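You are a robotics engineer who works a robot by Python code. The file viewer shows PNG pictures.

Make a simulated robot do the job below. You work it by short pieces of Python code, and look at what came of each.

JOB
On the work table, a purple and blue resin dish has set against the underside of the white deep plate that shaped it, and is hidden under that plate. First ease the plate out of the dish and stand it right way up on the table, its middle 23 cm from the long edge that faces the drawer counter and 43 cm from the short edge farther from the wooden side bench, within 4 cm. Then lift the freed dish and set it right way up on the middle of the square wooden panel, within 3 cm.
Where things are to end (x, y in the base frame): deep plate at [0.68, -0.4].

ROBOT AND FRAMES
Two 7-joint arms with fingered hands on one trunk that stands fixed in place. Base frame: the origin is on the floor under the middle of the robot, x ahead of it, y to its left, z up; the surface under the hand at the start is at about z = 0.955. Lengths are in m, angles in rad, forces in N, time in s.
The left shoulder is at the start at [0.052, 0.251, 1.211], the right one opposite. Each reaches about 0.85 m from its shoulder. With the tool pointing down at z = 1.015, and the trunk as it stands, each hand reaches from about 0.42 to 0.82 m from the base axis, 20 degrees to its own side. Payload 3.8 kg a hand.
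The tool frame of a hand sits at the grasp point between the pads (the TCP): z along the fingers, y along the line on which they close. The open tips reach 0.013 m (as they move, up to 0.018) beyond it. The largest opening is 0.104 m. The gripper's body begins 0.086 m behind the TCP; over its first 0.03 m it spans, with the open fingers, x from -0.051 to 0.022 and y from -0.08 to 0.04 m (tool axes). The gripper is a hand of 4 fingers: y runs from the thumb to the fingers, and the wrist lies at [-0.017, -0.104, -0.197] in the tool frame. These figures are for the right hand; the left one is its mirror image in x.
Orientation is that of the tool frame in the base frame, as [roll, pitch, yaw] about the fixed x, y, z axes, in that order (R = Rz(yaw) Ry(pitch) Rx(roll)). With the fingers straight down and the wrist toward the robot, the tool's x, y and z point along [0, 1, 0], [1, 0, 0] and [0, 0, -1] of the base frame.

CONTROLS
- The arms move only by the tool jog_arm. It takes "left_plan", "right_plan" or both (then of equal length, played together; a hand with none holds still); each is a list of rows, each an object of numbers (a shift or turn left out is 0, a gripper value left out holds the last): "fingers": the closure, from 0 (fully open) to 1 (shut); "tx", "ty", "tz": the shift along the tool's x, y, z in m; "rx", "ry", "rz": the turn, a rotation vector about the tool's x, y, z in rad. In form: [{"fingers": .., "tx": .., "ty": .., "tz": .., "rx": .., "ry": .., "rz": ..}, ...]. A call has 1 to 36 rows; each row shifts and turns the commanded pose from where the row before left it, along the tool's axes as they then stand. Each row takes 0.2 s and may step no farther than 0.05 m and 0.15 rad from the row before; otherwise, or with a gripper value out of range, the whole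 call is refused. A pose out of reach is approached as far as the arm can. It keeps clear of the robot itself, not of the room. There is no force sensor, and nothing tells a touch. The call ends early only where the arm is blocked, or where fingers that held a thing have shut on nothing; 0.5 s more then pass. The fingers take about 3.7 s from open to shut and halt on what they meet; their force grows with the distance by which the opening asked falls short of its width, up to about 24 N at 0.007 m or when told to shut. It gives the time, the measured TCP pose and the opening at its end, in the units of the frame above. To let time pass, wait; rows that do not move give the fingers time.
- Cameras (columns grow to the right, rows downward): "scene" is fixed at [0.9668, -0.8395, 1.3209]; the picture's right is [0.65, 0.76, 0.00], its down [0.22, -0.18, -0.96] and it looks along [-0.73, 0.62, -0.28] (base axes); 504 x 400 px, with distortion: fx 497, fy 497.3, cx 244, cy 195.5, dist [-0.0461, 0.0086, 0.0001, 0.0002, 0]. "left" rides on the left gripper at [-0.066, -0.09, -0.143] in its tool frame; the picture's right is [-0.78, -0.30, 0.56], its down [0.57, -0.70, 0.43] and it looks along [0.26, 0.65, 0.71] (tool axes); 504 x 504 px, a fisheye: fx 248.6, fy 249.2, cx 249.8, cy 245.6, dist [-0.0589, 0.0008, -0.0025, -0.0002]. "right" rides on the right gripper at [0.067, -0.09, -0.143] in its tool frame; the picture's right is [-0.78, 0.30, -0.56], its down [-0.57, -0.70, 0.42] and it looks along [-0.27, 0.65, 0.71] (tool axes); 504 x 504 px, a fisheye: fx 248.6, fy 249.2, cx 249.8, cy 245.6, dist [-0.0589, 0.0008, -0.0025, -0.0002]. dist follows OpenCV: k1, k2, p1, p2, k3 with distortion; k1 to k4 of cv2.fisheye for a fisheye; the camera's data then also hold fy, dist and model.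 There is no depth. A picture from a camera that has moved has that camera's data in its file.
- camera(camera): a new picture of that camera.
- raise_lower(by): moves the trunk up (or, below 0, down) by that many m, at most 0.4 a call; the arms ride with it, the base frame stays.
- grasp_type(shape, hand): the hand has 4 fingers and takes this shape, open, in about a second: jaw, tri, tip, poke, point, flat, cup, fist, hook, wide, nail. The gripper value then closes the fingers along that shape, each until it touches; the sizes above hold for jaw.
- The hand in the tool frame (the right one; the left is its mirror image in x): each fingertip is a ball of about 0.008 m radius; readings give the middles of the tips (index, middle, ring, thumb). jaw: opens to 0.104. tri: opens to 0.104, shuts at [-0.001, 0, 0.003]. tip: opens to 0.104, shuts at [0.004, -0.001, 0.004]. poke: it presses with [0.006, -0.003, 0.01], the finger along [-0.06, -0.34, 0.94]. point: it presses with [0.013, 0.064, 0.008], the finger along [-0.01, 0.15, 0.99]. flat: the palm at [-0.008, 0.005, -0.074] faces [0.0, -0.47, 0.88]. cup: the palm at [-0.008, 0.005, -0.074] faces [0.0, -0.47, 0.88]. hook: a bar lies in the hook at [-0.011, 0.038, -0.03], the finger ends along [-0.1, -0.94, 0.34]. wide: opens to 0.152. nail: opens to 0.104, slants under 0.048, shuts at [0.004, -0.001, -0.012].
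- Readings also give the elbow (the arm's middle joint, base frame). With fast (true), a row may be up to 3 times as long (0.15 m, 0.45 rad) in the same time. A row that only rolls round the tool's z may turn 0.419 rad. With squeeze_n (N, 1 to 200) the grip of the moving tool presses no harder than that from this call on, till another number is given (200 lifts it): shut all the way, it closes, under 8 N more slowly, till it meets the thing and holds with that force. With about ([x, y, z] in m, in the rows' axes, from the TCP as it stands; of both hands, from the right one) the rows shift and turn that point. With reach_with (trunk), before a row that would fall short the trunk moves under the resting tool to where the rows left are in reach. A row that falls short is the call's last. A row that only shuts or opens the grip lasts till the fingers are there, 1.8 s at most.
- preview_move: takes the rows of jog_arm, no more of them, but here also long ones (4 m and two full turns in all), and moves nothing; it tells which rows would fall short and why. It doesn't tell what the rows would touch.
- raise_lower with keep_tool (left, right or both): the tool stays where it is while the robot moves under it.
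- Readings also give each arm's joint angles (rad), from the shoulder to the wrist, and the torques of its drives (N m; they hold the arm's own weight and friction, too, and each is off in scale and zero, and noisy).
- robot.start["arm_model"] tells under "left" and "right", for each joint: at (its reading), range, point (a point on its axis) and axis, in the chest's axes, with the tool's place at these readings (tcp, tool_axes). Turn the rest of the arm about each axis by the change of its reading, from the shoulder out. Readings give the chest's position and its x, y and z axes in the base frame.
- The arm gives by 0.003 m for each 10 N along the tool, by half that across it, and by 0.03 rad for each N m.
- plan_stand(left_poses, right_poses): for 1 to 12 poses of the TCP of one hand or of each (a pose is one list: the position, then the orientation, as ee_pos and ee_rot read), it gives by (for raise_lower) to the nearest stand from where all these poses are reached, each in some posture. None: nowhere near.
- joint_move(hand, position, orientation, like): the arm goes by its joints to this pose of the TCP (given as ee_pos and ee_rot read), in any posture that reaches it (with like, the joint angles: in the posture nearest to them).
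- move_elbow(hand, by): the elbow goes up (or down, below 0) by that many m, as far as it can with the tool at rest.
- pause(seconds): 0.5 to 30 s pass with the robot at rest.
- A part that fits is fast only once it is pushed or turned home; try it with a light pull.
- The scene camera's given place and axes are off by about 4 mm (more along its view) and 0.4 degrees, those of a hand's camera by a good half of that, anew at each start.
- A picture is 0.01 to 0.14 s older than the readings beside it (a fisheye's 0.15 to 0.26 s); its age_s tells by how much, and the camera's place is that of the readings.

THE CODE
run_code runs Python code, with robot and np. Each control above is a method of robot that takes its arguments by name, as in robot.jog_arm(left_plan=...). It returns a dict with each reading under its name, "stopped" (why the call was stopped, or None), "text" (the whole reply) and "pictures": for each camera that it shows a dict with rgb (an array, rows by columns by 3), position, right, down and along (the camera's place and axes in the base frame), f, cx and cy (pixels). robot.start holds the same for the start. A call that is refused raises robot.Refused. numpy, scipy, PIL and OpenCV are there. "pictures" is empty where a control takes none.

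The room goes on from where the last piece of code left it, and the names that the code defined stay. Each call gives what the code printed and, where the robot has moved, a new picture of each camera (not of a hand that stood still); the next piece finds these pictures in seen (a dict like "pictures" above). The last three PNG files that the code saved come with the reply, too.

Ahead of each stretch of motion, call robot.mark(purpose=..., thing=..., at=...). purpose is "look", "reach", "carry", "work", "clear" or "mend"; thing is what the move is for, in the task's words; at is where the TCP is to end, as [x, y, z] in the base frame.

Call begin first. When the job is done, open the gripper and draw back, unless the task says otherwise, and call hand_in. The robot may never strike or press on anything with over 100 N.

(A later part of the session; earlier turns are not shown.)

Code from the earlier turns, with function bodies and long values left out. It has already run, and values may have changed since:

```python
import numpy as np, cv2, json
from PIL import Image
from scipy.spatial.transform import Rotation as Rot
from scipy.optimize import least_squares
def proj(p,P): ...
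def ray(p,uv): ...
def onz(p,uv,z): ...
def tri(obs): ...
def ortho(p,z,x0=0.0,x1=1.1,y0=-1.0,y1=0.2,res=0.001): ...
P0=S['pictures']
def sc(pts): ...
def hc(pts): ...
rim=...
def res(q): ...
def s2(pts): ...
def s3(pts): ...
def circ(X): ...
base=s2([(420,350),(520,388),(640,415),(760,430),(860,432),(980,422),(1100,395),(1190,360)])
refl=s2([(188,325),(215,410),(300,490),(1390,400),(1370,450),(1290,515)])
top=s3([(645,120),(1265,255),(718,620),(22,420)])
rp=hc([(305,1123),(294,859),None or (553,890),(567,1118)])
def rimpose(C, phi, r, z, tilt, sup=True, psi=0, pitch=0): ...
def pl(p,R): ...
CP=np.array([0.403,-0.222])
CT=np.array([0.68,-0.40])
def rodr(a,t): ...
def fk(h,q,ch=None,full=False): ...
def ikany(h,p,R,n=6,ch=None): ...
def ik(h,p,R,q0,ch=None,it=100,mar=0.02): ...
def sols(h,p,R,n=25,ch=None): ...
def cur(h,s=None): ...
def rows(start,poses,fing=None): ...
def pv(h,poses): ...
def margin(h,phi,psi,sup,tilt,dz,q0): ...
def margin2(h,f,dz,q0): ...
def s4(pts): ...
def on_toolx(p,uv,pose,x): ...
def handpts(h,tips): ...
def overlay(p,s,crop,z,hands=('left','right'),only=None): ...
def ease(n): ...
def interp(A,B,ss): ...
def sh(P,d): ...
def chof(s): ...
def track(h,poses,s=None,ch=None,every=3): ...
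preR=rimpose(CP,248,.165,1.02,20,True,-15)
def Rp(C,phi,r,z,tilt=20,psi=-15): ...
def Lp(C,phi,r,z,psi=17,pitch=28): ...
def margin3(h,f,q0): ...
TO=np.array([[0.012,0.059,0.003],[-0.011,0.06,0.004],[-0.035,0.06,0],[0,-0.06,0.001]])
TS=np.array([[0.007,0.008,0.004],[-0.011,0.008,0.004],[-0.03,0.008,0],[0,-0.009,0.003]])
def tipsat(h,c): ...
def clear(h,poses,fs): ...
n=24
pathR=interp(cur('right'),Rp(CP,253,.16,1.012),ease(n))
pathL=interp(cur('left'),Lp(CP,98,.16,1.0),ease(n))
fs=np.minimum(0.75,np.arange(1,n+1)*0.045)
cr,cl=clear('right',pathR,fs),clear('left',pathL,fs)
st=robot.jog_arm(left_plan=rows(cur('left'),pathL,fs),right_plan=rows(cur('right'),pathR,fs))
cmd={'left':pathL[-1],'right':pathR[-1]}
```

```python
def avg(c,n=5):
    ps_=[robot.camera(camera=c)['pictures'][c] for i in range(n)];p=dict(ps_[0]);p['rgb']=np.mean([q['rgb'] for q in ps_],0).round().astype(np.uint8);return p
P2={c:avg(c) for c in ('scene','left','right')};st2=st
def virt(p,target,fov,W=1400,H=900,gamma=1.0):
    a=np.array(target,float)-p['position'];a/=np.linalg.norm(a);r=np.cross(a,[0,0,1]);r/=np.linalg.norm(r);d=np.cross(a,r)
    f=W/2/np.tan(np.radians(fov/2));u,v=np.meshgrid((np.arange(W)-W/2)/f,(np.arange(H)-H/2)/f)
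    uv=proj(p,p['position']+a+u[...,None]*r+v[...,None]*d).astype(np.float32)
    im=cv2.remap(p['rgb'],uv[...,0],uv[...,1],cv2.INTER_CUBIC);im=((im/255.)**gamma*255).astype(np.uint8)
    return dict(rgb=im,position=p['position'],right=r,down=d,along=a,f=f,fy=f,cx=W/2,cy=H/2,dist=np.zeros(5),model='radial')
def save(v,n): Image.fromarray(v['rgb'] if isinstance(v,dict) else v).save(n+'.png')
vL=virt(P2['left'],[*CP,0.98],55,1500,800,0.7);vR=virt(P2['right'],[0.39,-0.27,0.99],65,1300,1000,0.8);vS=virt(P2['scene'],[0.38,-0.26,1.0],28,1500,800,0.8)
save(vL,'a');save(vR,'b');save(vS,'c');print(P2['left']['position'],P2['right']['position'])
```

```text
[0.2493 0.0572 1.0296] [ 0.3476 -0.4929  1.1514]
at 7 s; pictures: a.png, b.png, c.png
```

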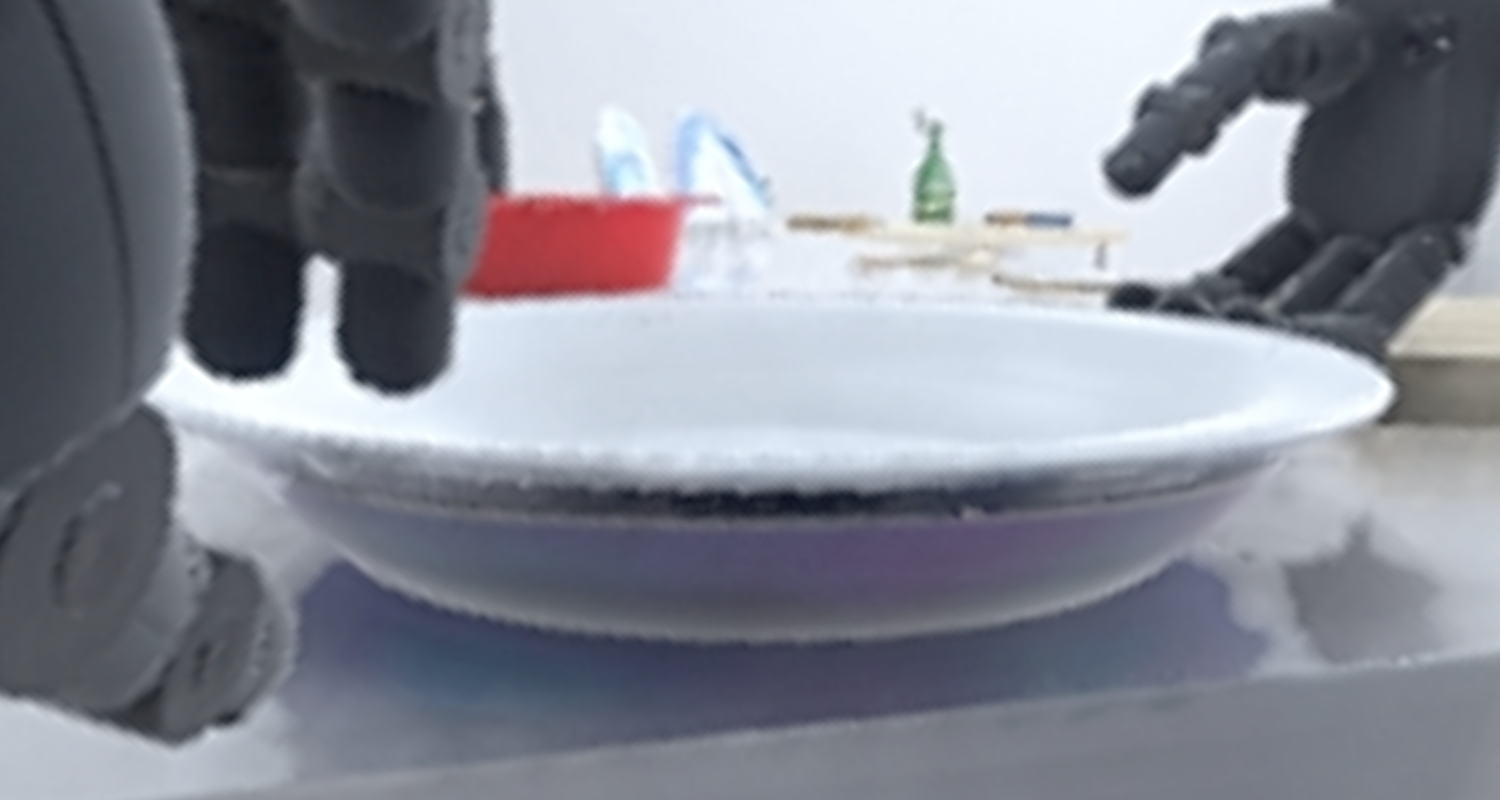

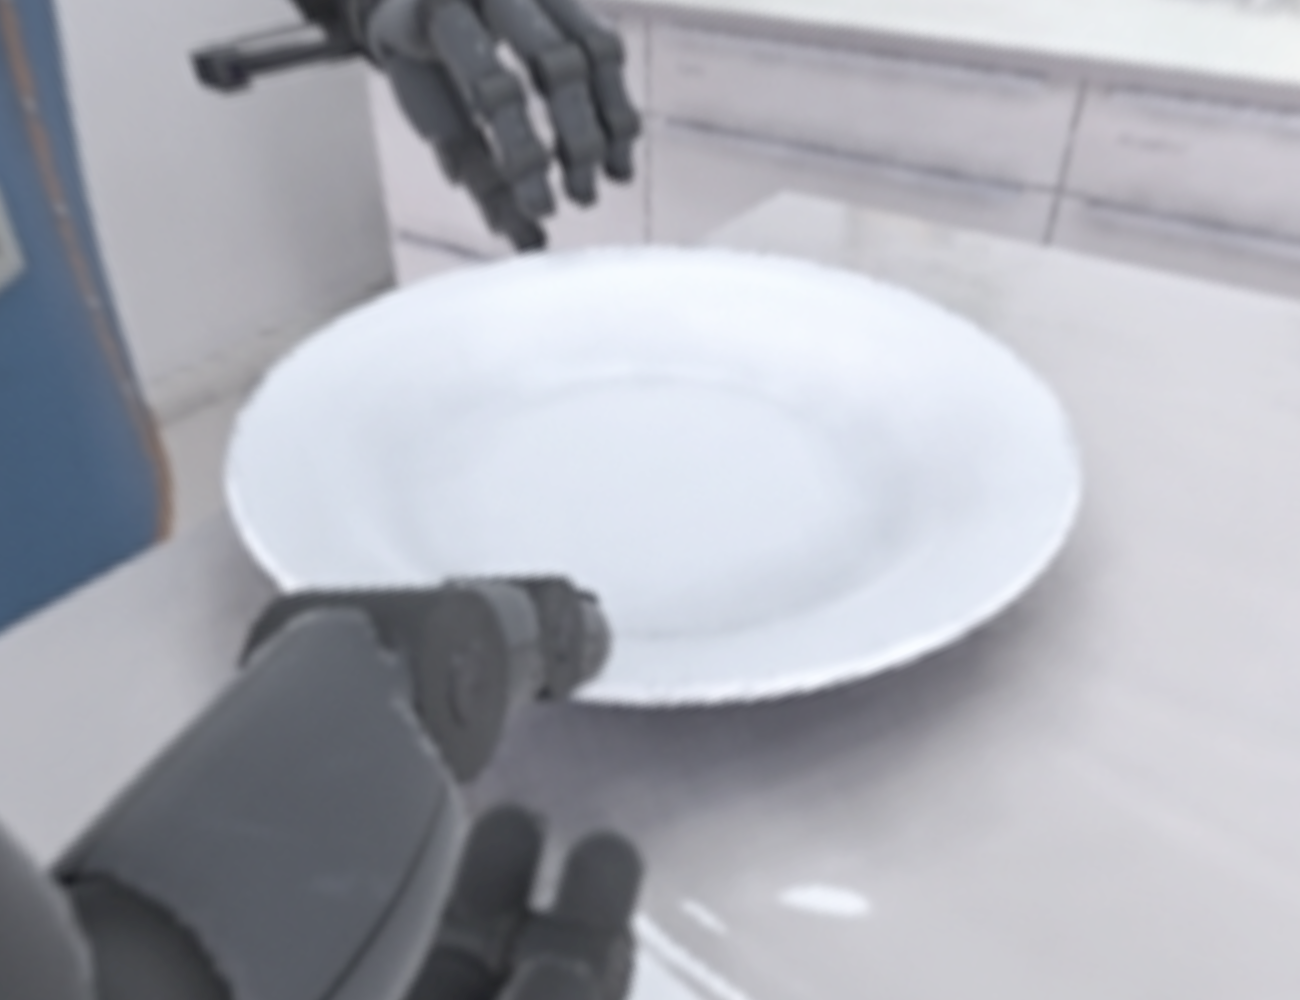

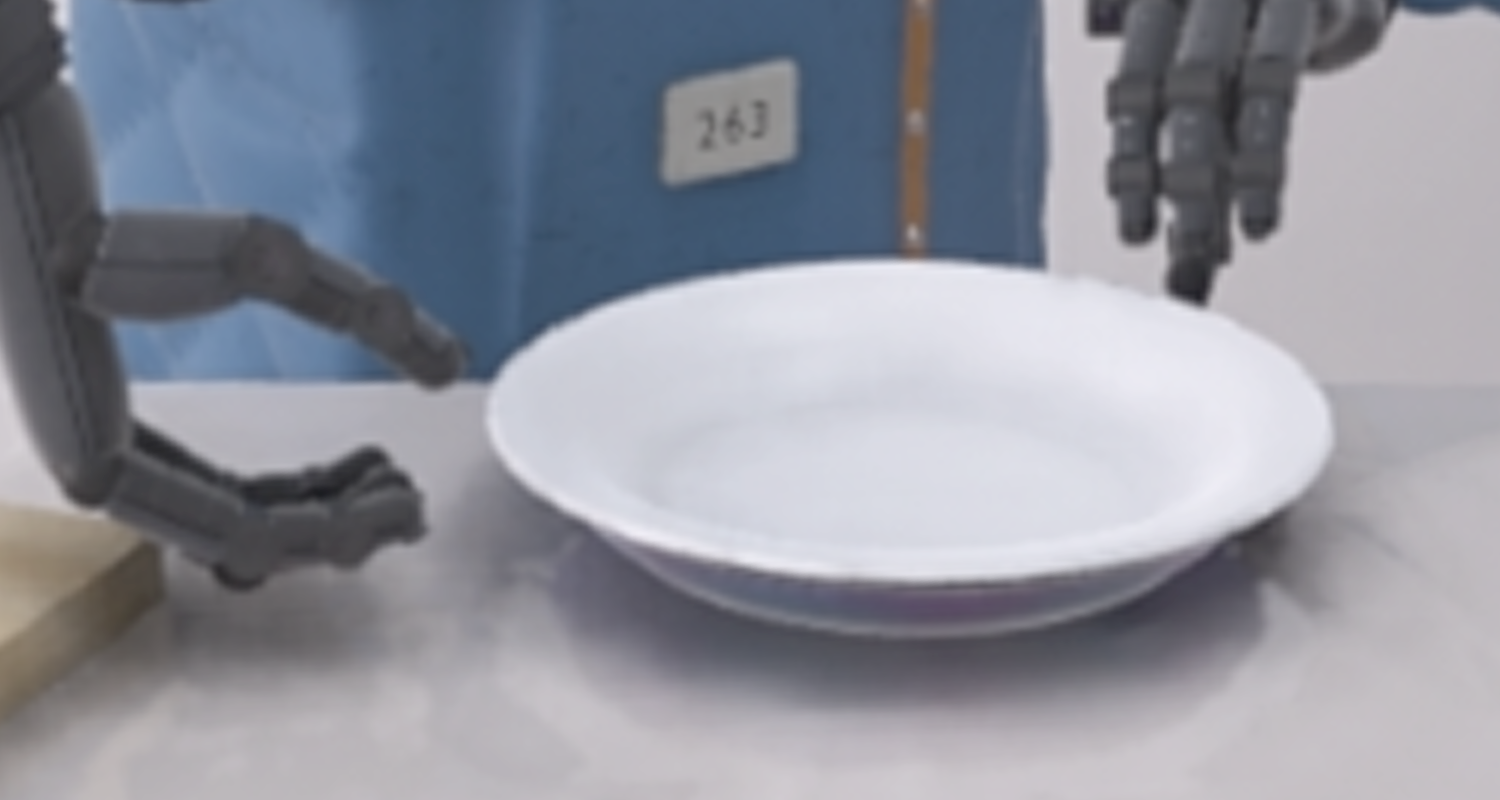

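```python
def back(v,p,uv): return proj(p,v['position']+ray(v,uv))
def draw(v,X,col=(0,255,0),r=None):
    X=np.atleast_2d(X)
    for x in X:
        uv=proj(v,x);rr=1 if r is None else int(r/np.linalg.norm(x-v['position'])*v['f'])
        if np.abs(uv).max()<1e4: cv2.circle(v['rgb'],tuple(int(round(a)) for a in uv),rr,col,1)
def ring(C,r,z,n=240):
    a=np.linspace(0,2*np.pi,n);return np.stack([C[0]+r*np.cos(a),C[1]+r*np.sin(a),np.full(n,z)],1)
def tipsW(h,s=None):
    s=s or st;P,R=cur(h,s);return P+np.array(s[h+'_fingertips'])@R.T
def cp(v): w=dict(v);w['rgb']=v['rgb'].copy();return w
for v,n in ((vL,'a'),(vR,'b'),(vS,'c')):
    w=cp(v)
    for h in ('left','right'): draw(w,tipsW(h),r=.008)
    draw(w,ring(CP,.125,.9965),(255,0,0));save(w,n)
print(on_toolx(vS,[(245,590),(350,570)],cur('right'),-0.011),on_toolx(vS,[(255,535),(350,522),(400,512),(100,480)],cur('right'),0.015))
```

```text
[[-0.011   0.0536 -0.0235]
 [-0.011   0.0411  0.0031]] [[ 0.015   0.0298 -0.0295]
 [ 0.015   0.0202 -0.0059]
 [ 0.015   0.0142  0.0063]
 [ 0.015   0.0248 -0.0727]]
at 7 s; pictures: a.png, b.png, c.png
```

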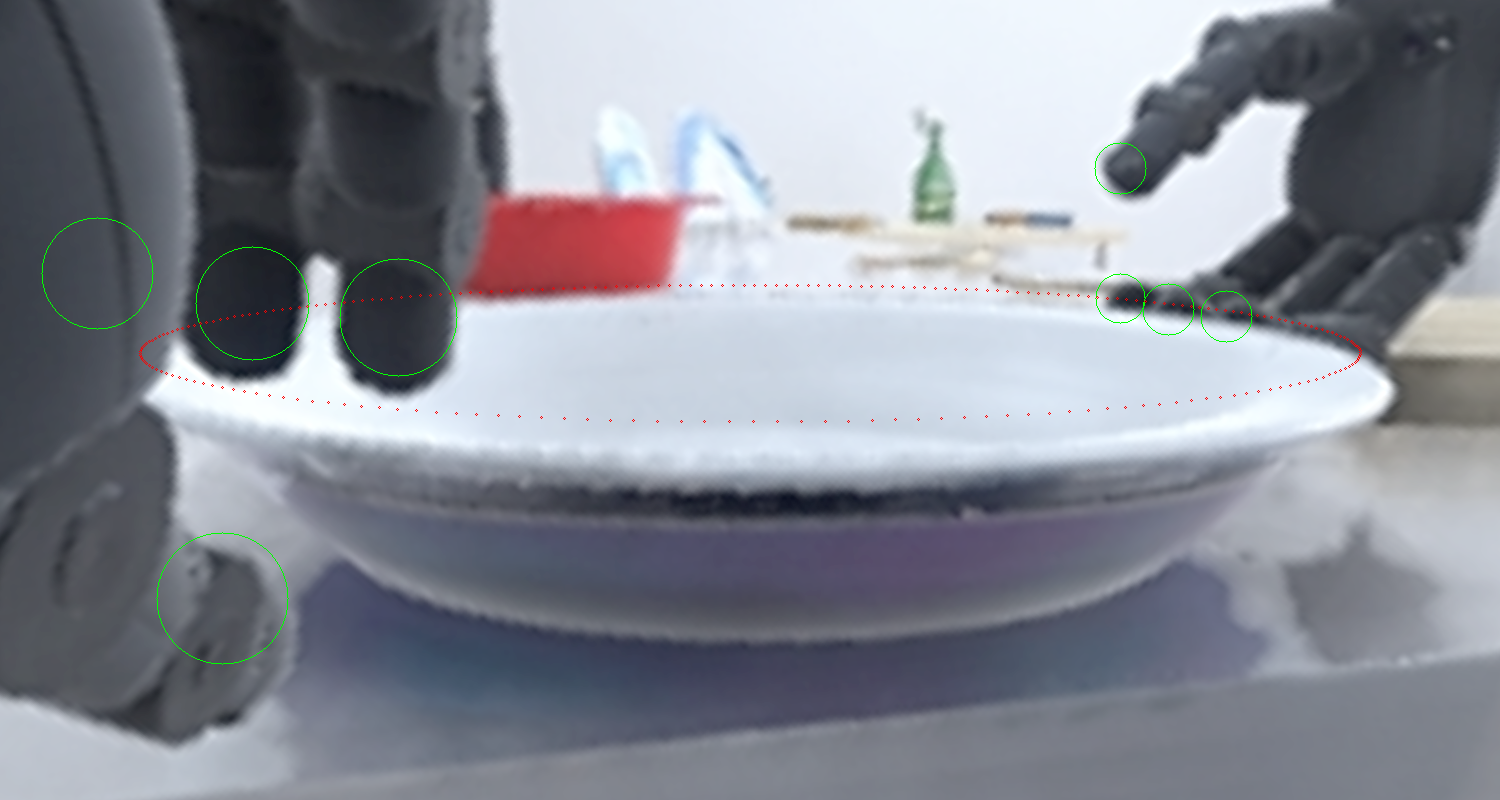

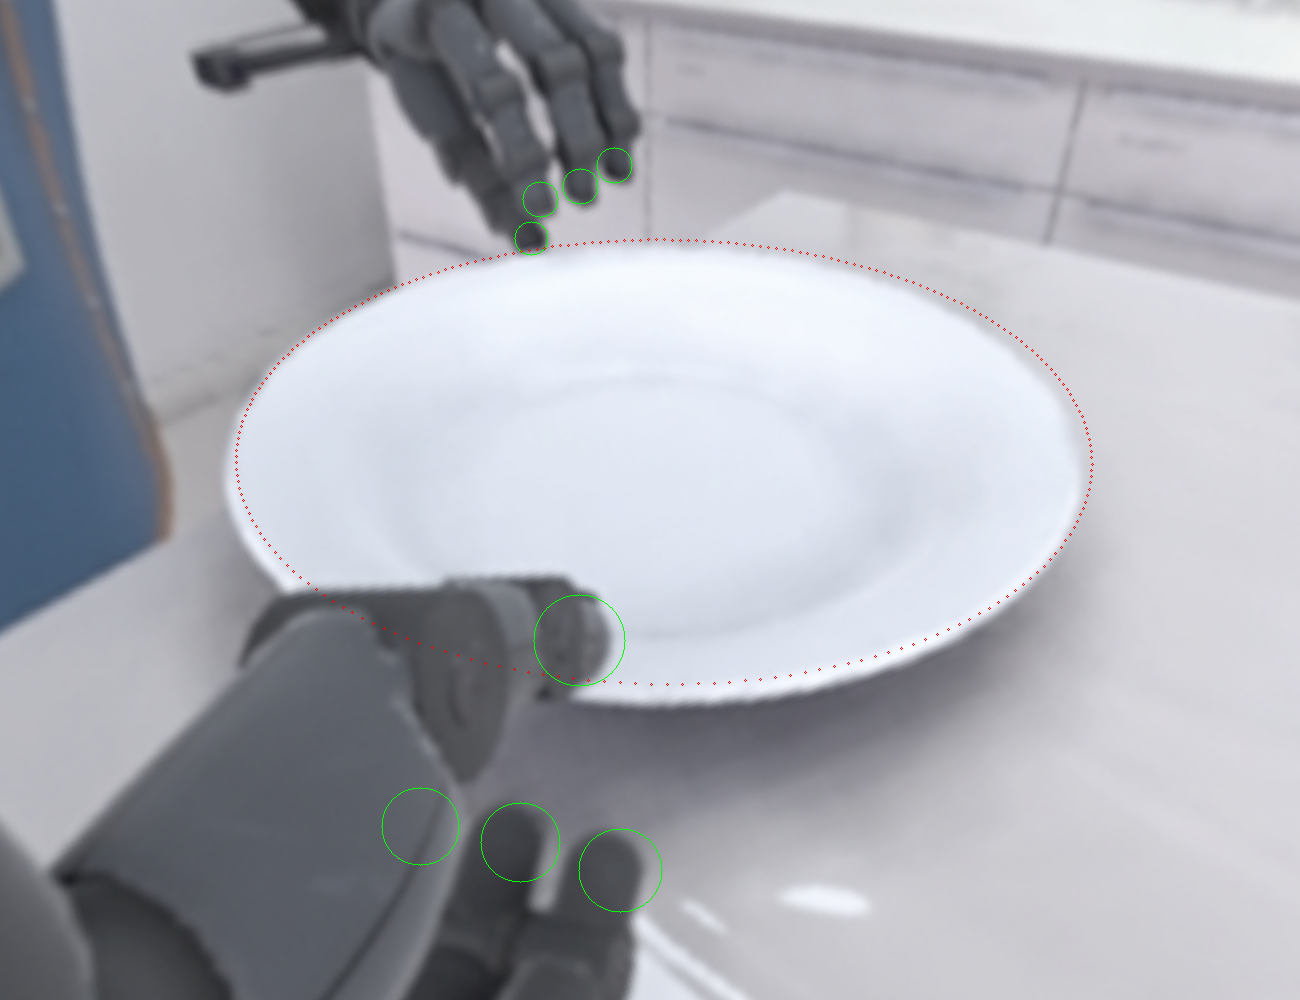

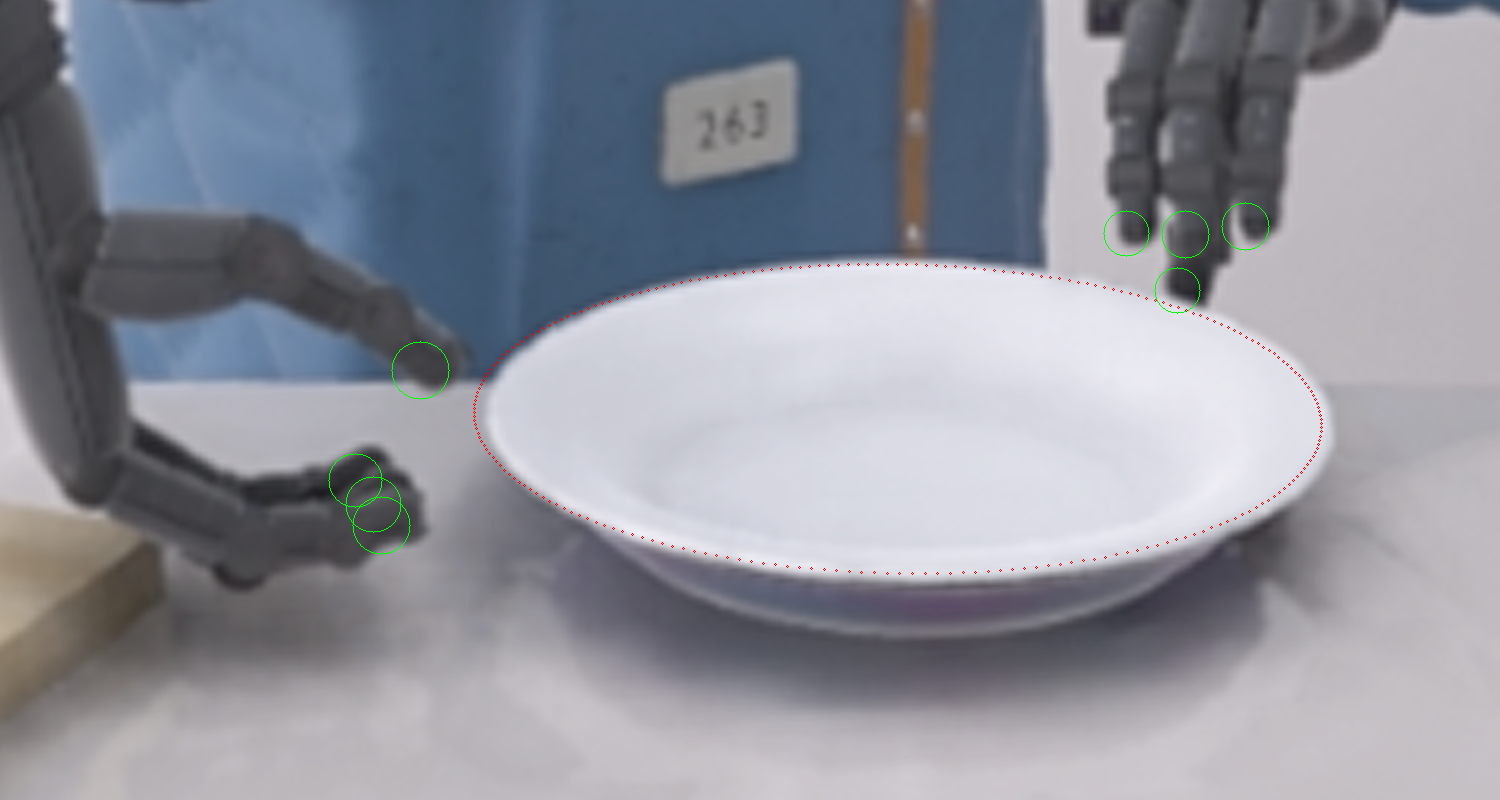

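```python
def corr(p,e):
    q=dict(p);Rc=np.stack([p['right'],p['down'],p['along']],1);R2=Rc@Rot.from_rotvec(e[3:]).as_matrix()
    q['position']=p['position']+Rc@e[:3];q['right'],q['down'],q['along']=R2.T;return q
def ringdist(p,uv,C,r,z):
    d=ray(p,uv);X=ring(C,r,z,3000)-p['position'];t=d@X.T
    D=np.sqrt(np.maximum((X**2).sum(1)[None]-t*t,0));i=D.argmin(1)
    a=np.linspace(0,2*np.pi,3000)[i];tan=np.stack([-np.sin(a),np.cos(a),0*a],1);nn=np.cross(d,tan);nn/=np.linalg.norm(nn,axis=1,keepdims=True)
    return -(X[i]*nn).sum(1)
obs=[('scene',P0['scene'],rim['scene']),('right',P0['right'],rim['right']),('left',P0['left'],rim['left']),
('left',P2['left'],back(vL,P2['left'],[(500,299),(600,295),(1050,304),(1200,318),(1300,338),(1370,364),(1395,393),(1365,423),(1290,445),(1100,476),(950,487),(800,492),(650,490),(500,481),(350,462),(200,433)])),
('right',P2['right'],back(vR,P2['right'],[(225,480),(245,405),(310,335),(400,288),(500,258),(640,244),(800,256),(920,295),(1020,360),(1068,425),(1081,480),(1055,555),(970,632),(860,680),(750,702),(640,705),(270,578),(240,530)]))]
tl,tr=tipsW('left',st2),tipsW('right',st2)
tobs=[('scene',P2['scene'],back(vS,P2['scene'],[(1135,226),(1258,221),(1189,282),(433,365),(368,468)]),np.array([tl[0],tl[2],tl[3],tr[3],tr[2]])),
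('left',P2['left'],back(vL,P2['left'],[(1130,171),(1132,304),(395,330),(245,316),(225,605)]),np.array([tr[3],tr[0],tl[0],tl[1],tl[3]])),
('right',P2['right'],back(vR,P2['right'],[(540,201),(582,190),(620,166),(531,238),(605,868),(510,840)]),np.array([tl[0],tl[1],tl[2],tl[3],tr[0],tr[1]]))]
cams=['scene','left','right']
def unp(x): return {c:x[5+6*i:11+6*i] for i,c in enumerate(cams)}
def resid(x,pr=False):
    E=unp(x);out=[]
    for c,p,uv in obs:
        d=ringdist(corr(p,E[c]),uv,x[:2],x[3],x[2])-x[4];out+=list(d/0.001)
        if pr:print(c,(d*1000).round(1))
    for c,p,uv,X in tobs:
        q=corr(p,E[c]);d=(proj(q,X)-uv)/q['f']*np.linalg.norm(X-q['position'],axis=1)[:,None];out+=list(d.ravel()/0.0015)
        if pr:print('tips',c,(d.ravel()*1000).round(1))
    for c in cams:
        out+=list(E[c]/(np.array([.004,.004,.008,.007,.007,.007]) if c=='scene' else np.array([.0025,.0025,.004,.004,.004,.004])))
    out.append((x[4]-.002)/.001)
    return np.array(out)
f=least_squares(resid,np.r_[.402,-.222,.993,.123,.002,np.zeros(18)],x_scale=0.002,diff_step=None);resid(f.x,True);print(f.x[:5]);E=unp(f.x);print(E)
print(np.sqrt(np.diag(np.linalg.inv(f.jac.T@f.jac)))[:5])
CP=f.x[:2].copy();ZR=f.x[2];RR=f.x[3]
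cl=corr(P2['left'],E['left']);cs=corr(P2['scene'],E['scene'])
def fitring(obs):
    g=least_squares(lambda q:np.concatenate([ringdist(p,uv,CP,q[0],q[1]) for p,uv in obs]),[.1,.97],x_scale=.01);return g.x,(g.fun*1000).round(1)
print('dish rim',fitring([(cl,back(vL,P2['left'],[(285,482),(350,498),(500,516),(650,524),(800,525),(950,520),(1100,506),(1200,491),(1258,474)]))]))
print('dish base',fitring([(cl,back(vL,P2['left'],[(380,585),(450,612),(550,631),(700,642),(850,641),(1000,626),(1100,603),(1160,575)])),(cs,base)]))
print('table corner',tri([(cs,[452.5,238.5]),(corr(P0['right'],E['right']),hc([(104,342)])[0]),(corr(P2['right'],E['right']),back(vR,P2['right'],[(787,190)])[0])]))
for i in (0,1,3): print(tri([(cs,top[i]),(corr(P0['right'],E['right']),rp[i])]))
v=virt(cl,[CP[0]-.085,CP[1]-.045,0.975],18,1300,900,0.8)
o=np.cross(np.r_[CP,cl['position'][2]]-cl['position'],[0,0,1]);o/=np.linalg.norm(o)
draw(v,ring(CP,RR,ZR,900),(255,0,0));save(v,'a');vz=v
```

```text
scene [-0.1 -0.6 -0.5 -0.6  0.3  0.5  0.2 -0.7  0.5  1.1 -0.1 -0.5 -0.3  0.2  0.1 -0.1  0.1 -0.9]
right [ 1.   0.9 -0.5 -0.3  0.6  1.   0.4  0.1 -0.6 -0.2 -0.7  0.4]
left [-0.5 -0.7 -1.  -1.2  0.6  1.  -1.3 -1.4  0. ]
left [ 0.5  0.4  0.   0.1 -0.6 -0.7  1.   0.1 -0.6 -0.1  0.1  0.3  0.4  0.3 -0.2  0.4]
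right [ 0.6 -0.1 -0.1 -0.2  0.3  0.4  1.4  0.5 -0.3 -0.3  0.3 -0.  -0.   0.3  0.2 -0.2  0.8  0.2]
tips scene [ 1.8 -0.3  0.1 -1.1  0.7  0.2  1.2 -0.6  1.2  1.4]
tips left [ 1.1  0.6  0.2  0.9  0.9 -0.   0.8 -0.1  1.   2.2]
tips right [ 0.1  0.8  0.3  1.5  2.5  0.9  0.4 -0.1  0.  -1.   0.7 -0.6]
[ 0.4014 -0.2224  0.9928  0.1217  0.0033]
{'scene': array([-0.0021,  0.0024, -0.0027,  0.0007, -0.0029,  0.0031]), 'left': array([-0.0016, -0.0011,  0.0058, -0.001 , -0.0002, -0.0032]), 'right': array([-0.0019, -0.0002,  0.0003,  0.0004, -0.003 , -0.0093])}
[0.0004 0.0004 0.0004 0.0005 0.0004]
dish rim (array([0.1138, 0.9824]), array([ 0.8,  0.8,  0.4,  0.1, -0.1, -0.2, -0.5, -0.4, -0.8]))
dish base (array([0.0883, 0.9566]), array([ 1.2,  0.9,  0.5, -0. , -0.2, -0.2, -0.2, -0. , -0.2, -0.2, -0.3, -0. , -0.1, -0.2, -0.6, -0.5]))
table corner (array([0.5348, 0.0714, 0.9542]), [array([-0.4,  0.1]), array([ 0.3, -0.7]), array([ 0.4, -0.2])])
(array([ 0.1128, -0.496 ,  0.9795]), [array([-0.1, -0. ]), array([-0.1, -0.1])])
(array([ 0.2949, -0.4159,  0.9772]), [array([-0.,  0.]), array([ 0., -0.])])
(array([ 0.1957, -0.6793,  0.9788]), [array([0.2, 0.1]), array([0.1, 0.1])])
at 7 s; pictures: a.png
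```

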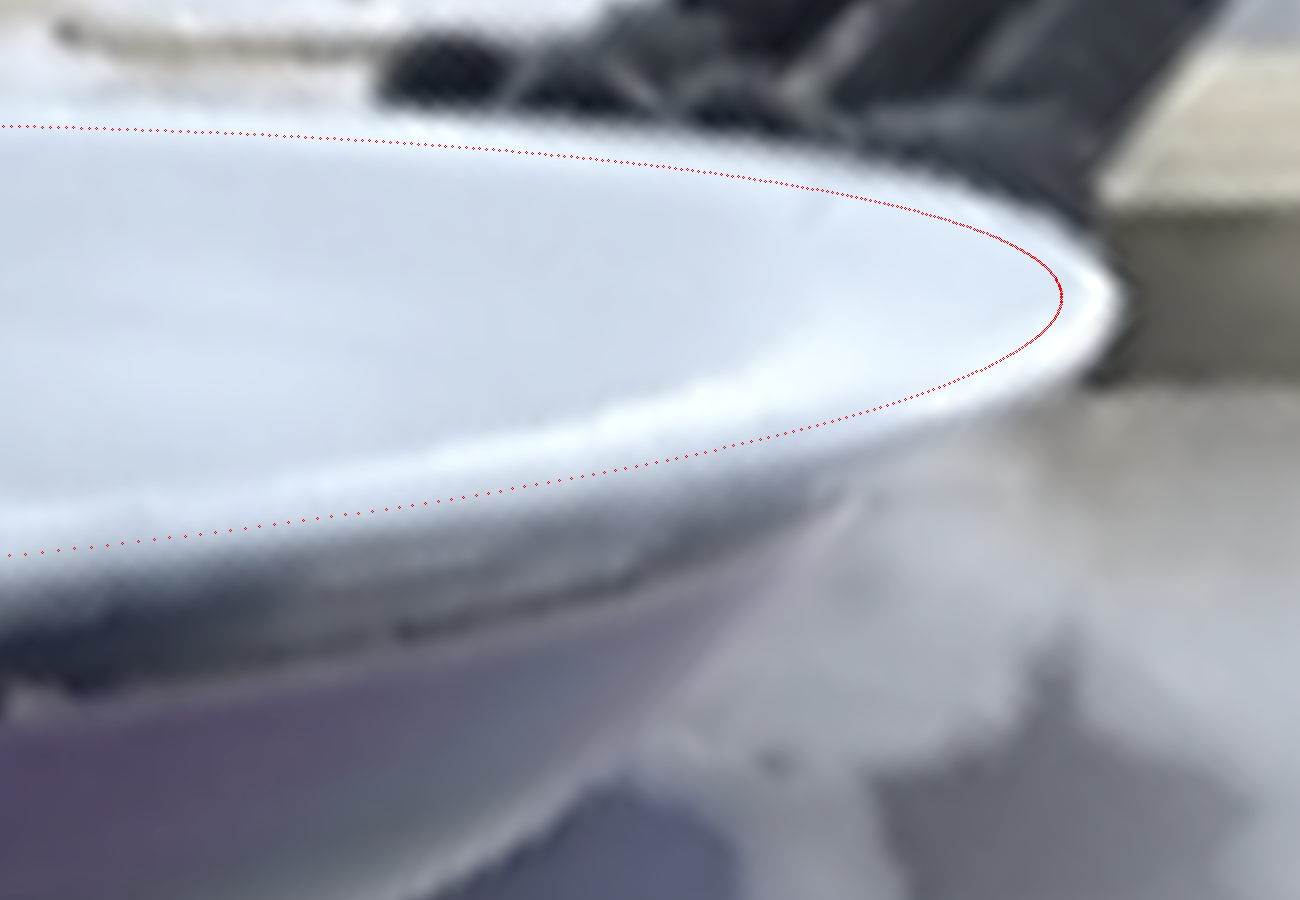

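```python
def profplot(items,C,n='a',r0=.06,z1=1.005):
    im=np.full((900,1200,3),255,np.uint8);k=15000
    for r in np.arange(r0,r0+.08,.005):
        cv2.line(im,(int((r-r0)*k),0),(int((r-r0)*k),900),(200,200,200));cv2.putText(im,f'{r*1000:.0f}',(int((r-r0)*k),15),0,.5,(0,0,0))
    for z in np.arange(z1-.06,z1,.005):
        cv2.line(im,(0,int((z1-z)*k)),(1200,int((z1-z)*k)),(200,200,200));cv2.putText(im,f'{z*1000:.0f}',(0,int((z1-z)*k)),0,.5,(0,0,0))
    for v,uv,col,mir in items:
        for d in ray(v,uv):
            X=v['position']+d*np.linspace(.1,1.2,3000)[:,None];r=np.hypot(*(X[:,:2]-C).T);z=X[:,2] if not mir else 2*.955-X[:,2]
            cv2.polylines(im,[np.stack([(r-r0)*k,(z1-z)*k],1).astype(np.int32)],False,col)
    save(im,n)
profplot([(vz,[(860,512),(800,582),(740,645),(680,703),(620,755),(540,815),(440,875)],(160,0,160),0),
(vz,[(790,555),(650,605),(450,650),(250,692),(50,725)],(255,0,0),0),
(vz,[(900,455),(960,432),(1040,390),(1100,345),(1123,298),(1080,230),(950,175),(700,130),(300,103)],(0,0,255),0),
(cs,base,(0,150,0),0),(cs,refl,(0,180,180),1),(cs,s2([(850,352)]),(255,128,0),0)],CP)
v=virt(cl,[*CP,0.972],50,1600,600,1.0);v['rgb']=(np.clip((v['rgb'].astype(float)-20)/170,0,1)*255).astype(np.uint8);save(v,'b')
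print(on_toolx(cs,back(vS,P2['scene'],[(245,590),(350,570)]),cur('right'),-0.011),on_toolx(cs,back(vS,P2['scene'],[(245,590),(350,570)]),cur('right'),-0.002),on_toolx(cs,back(vS,P2['scene'],[(255,535),(350,522),(400,512),(100,480)]),cur('right'),0.018))
```

```text
[[-0.011   0.057  -0.0278]
 [-0.011   0.0445 -0.0011]] [[-0.002   0.0541 -0.0293]
 [-0.002   0.0418 -0.0029]] [[ 0.018   0.0322 -0.0341]
 [ 0.018   0.0227 -0.0106]
 [ 0.018   0.0168  0.0017]
 [ 0.018   0.0271 -0.0773]]
at 7 s; pictures: a.png, b.png
```

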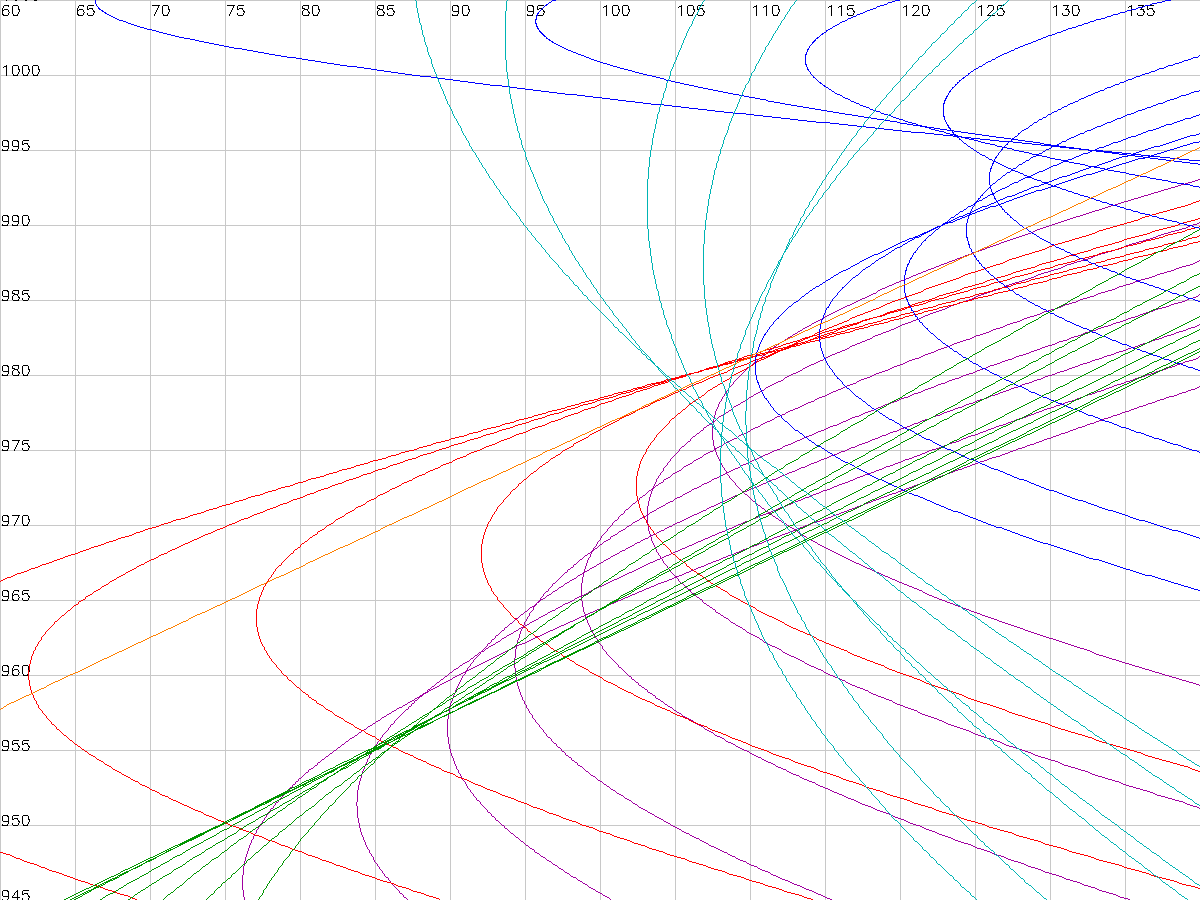

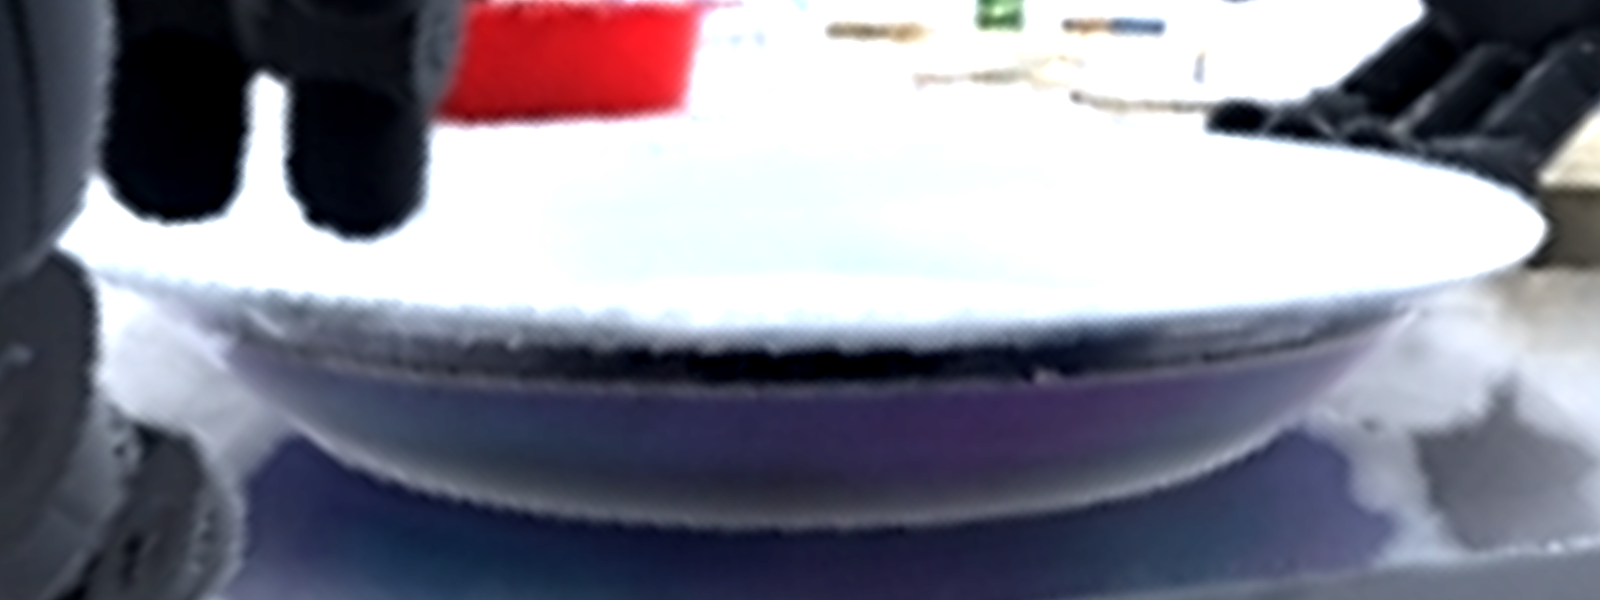

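```python
pR,RRt=cur('right')
v=virt(cs,pR+RRt@[0,0.02,-0.03],11,1200,1000,0.55)
for x,col in ((0.009,(255,0,0)),(-0.011,(0,255,0))):
    for y in np.arange(0,0.071,0.01):
        for z in np.arange(-0.08,0.011,0.01): draw(v,pR+RRt@[x,y,z],col)
save(v,'a');va=v
cr=corr(P2['right'],E['right'])
v=virt(cr,pR+RRt@[0,0.025,-0.025],40,1000,1000,0.55)
for y in np.arange(0,0.071,0.01):
    for z in np.arange(-0.08,0.011,0.01): draw(v,pR+RRt@[-.011,y,z],(0,255,0))
save(v,'b');vb=v
pL,RL=cur('left')
v=virt(cl,pL+RL@[0,0.0,-0.025],50,1100,1100,0.55)
for y in np.arange(0,0.071,0.01):
    for z in np.arange(-0.08,0.011,0.01): draw(v,pL+RL@[.011,y,z],(0,255,0));draw(v,pL+RL@[0,-y,z],(255,0,0))
save(v,'c');vc=v
```

```text
at 7 s; pictures: a.png, b.png, c.png
```

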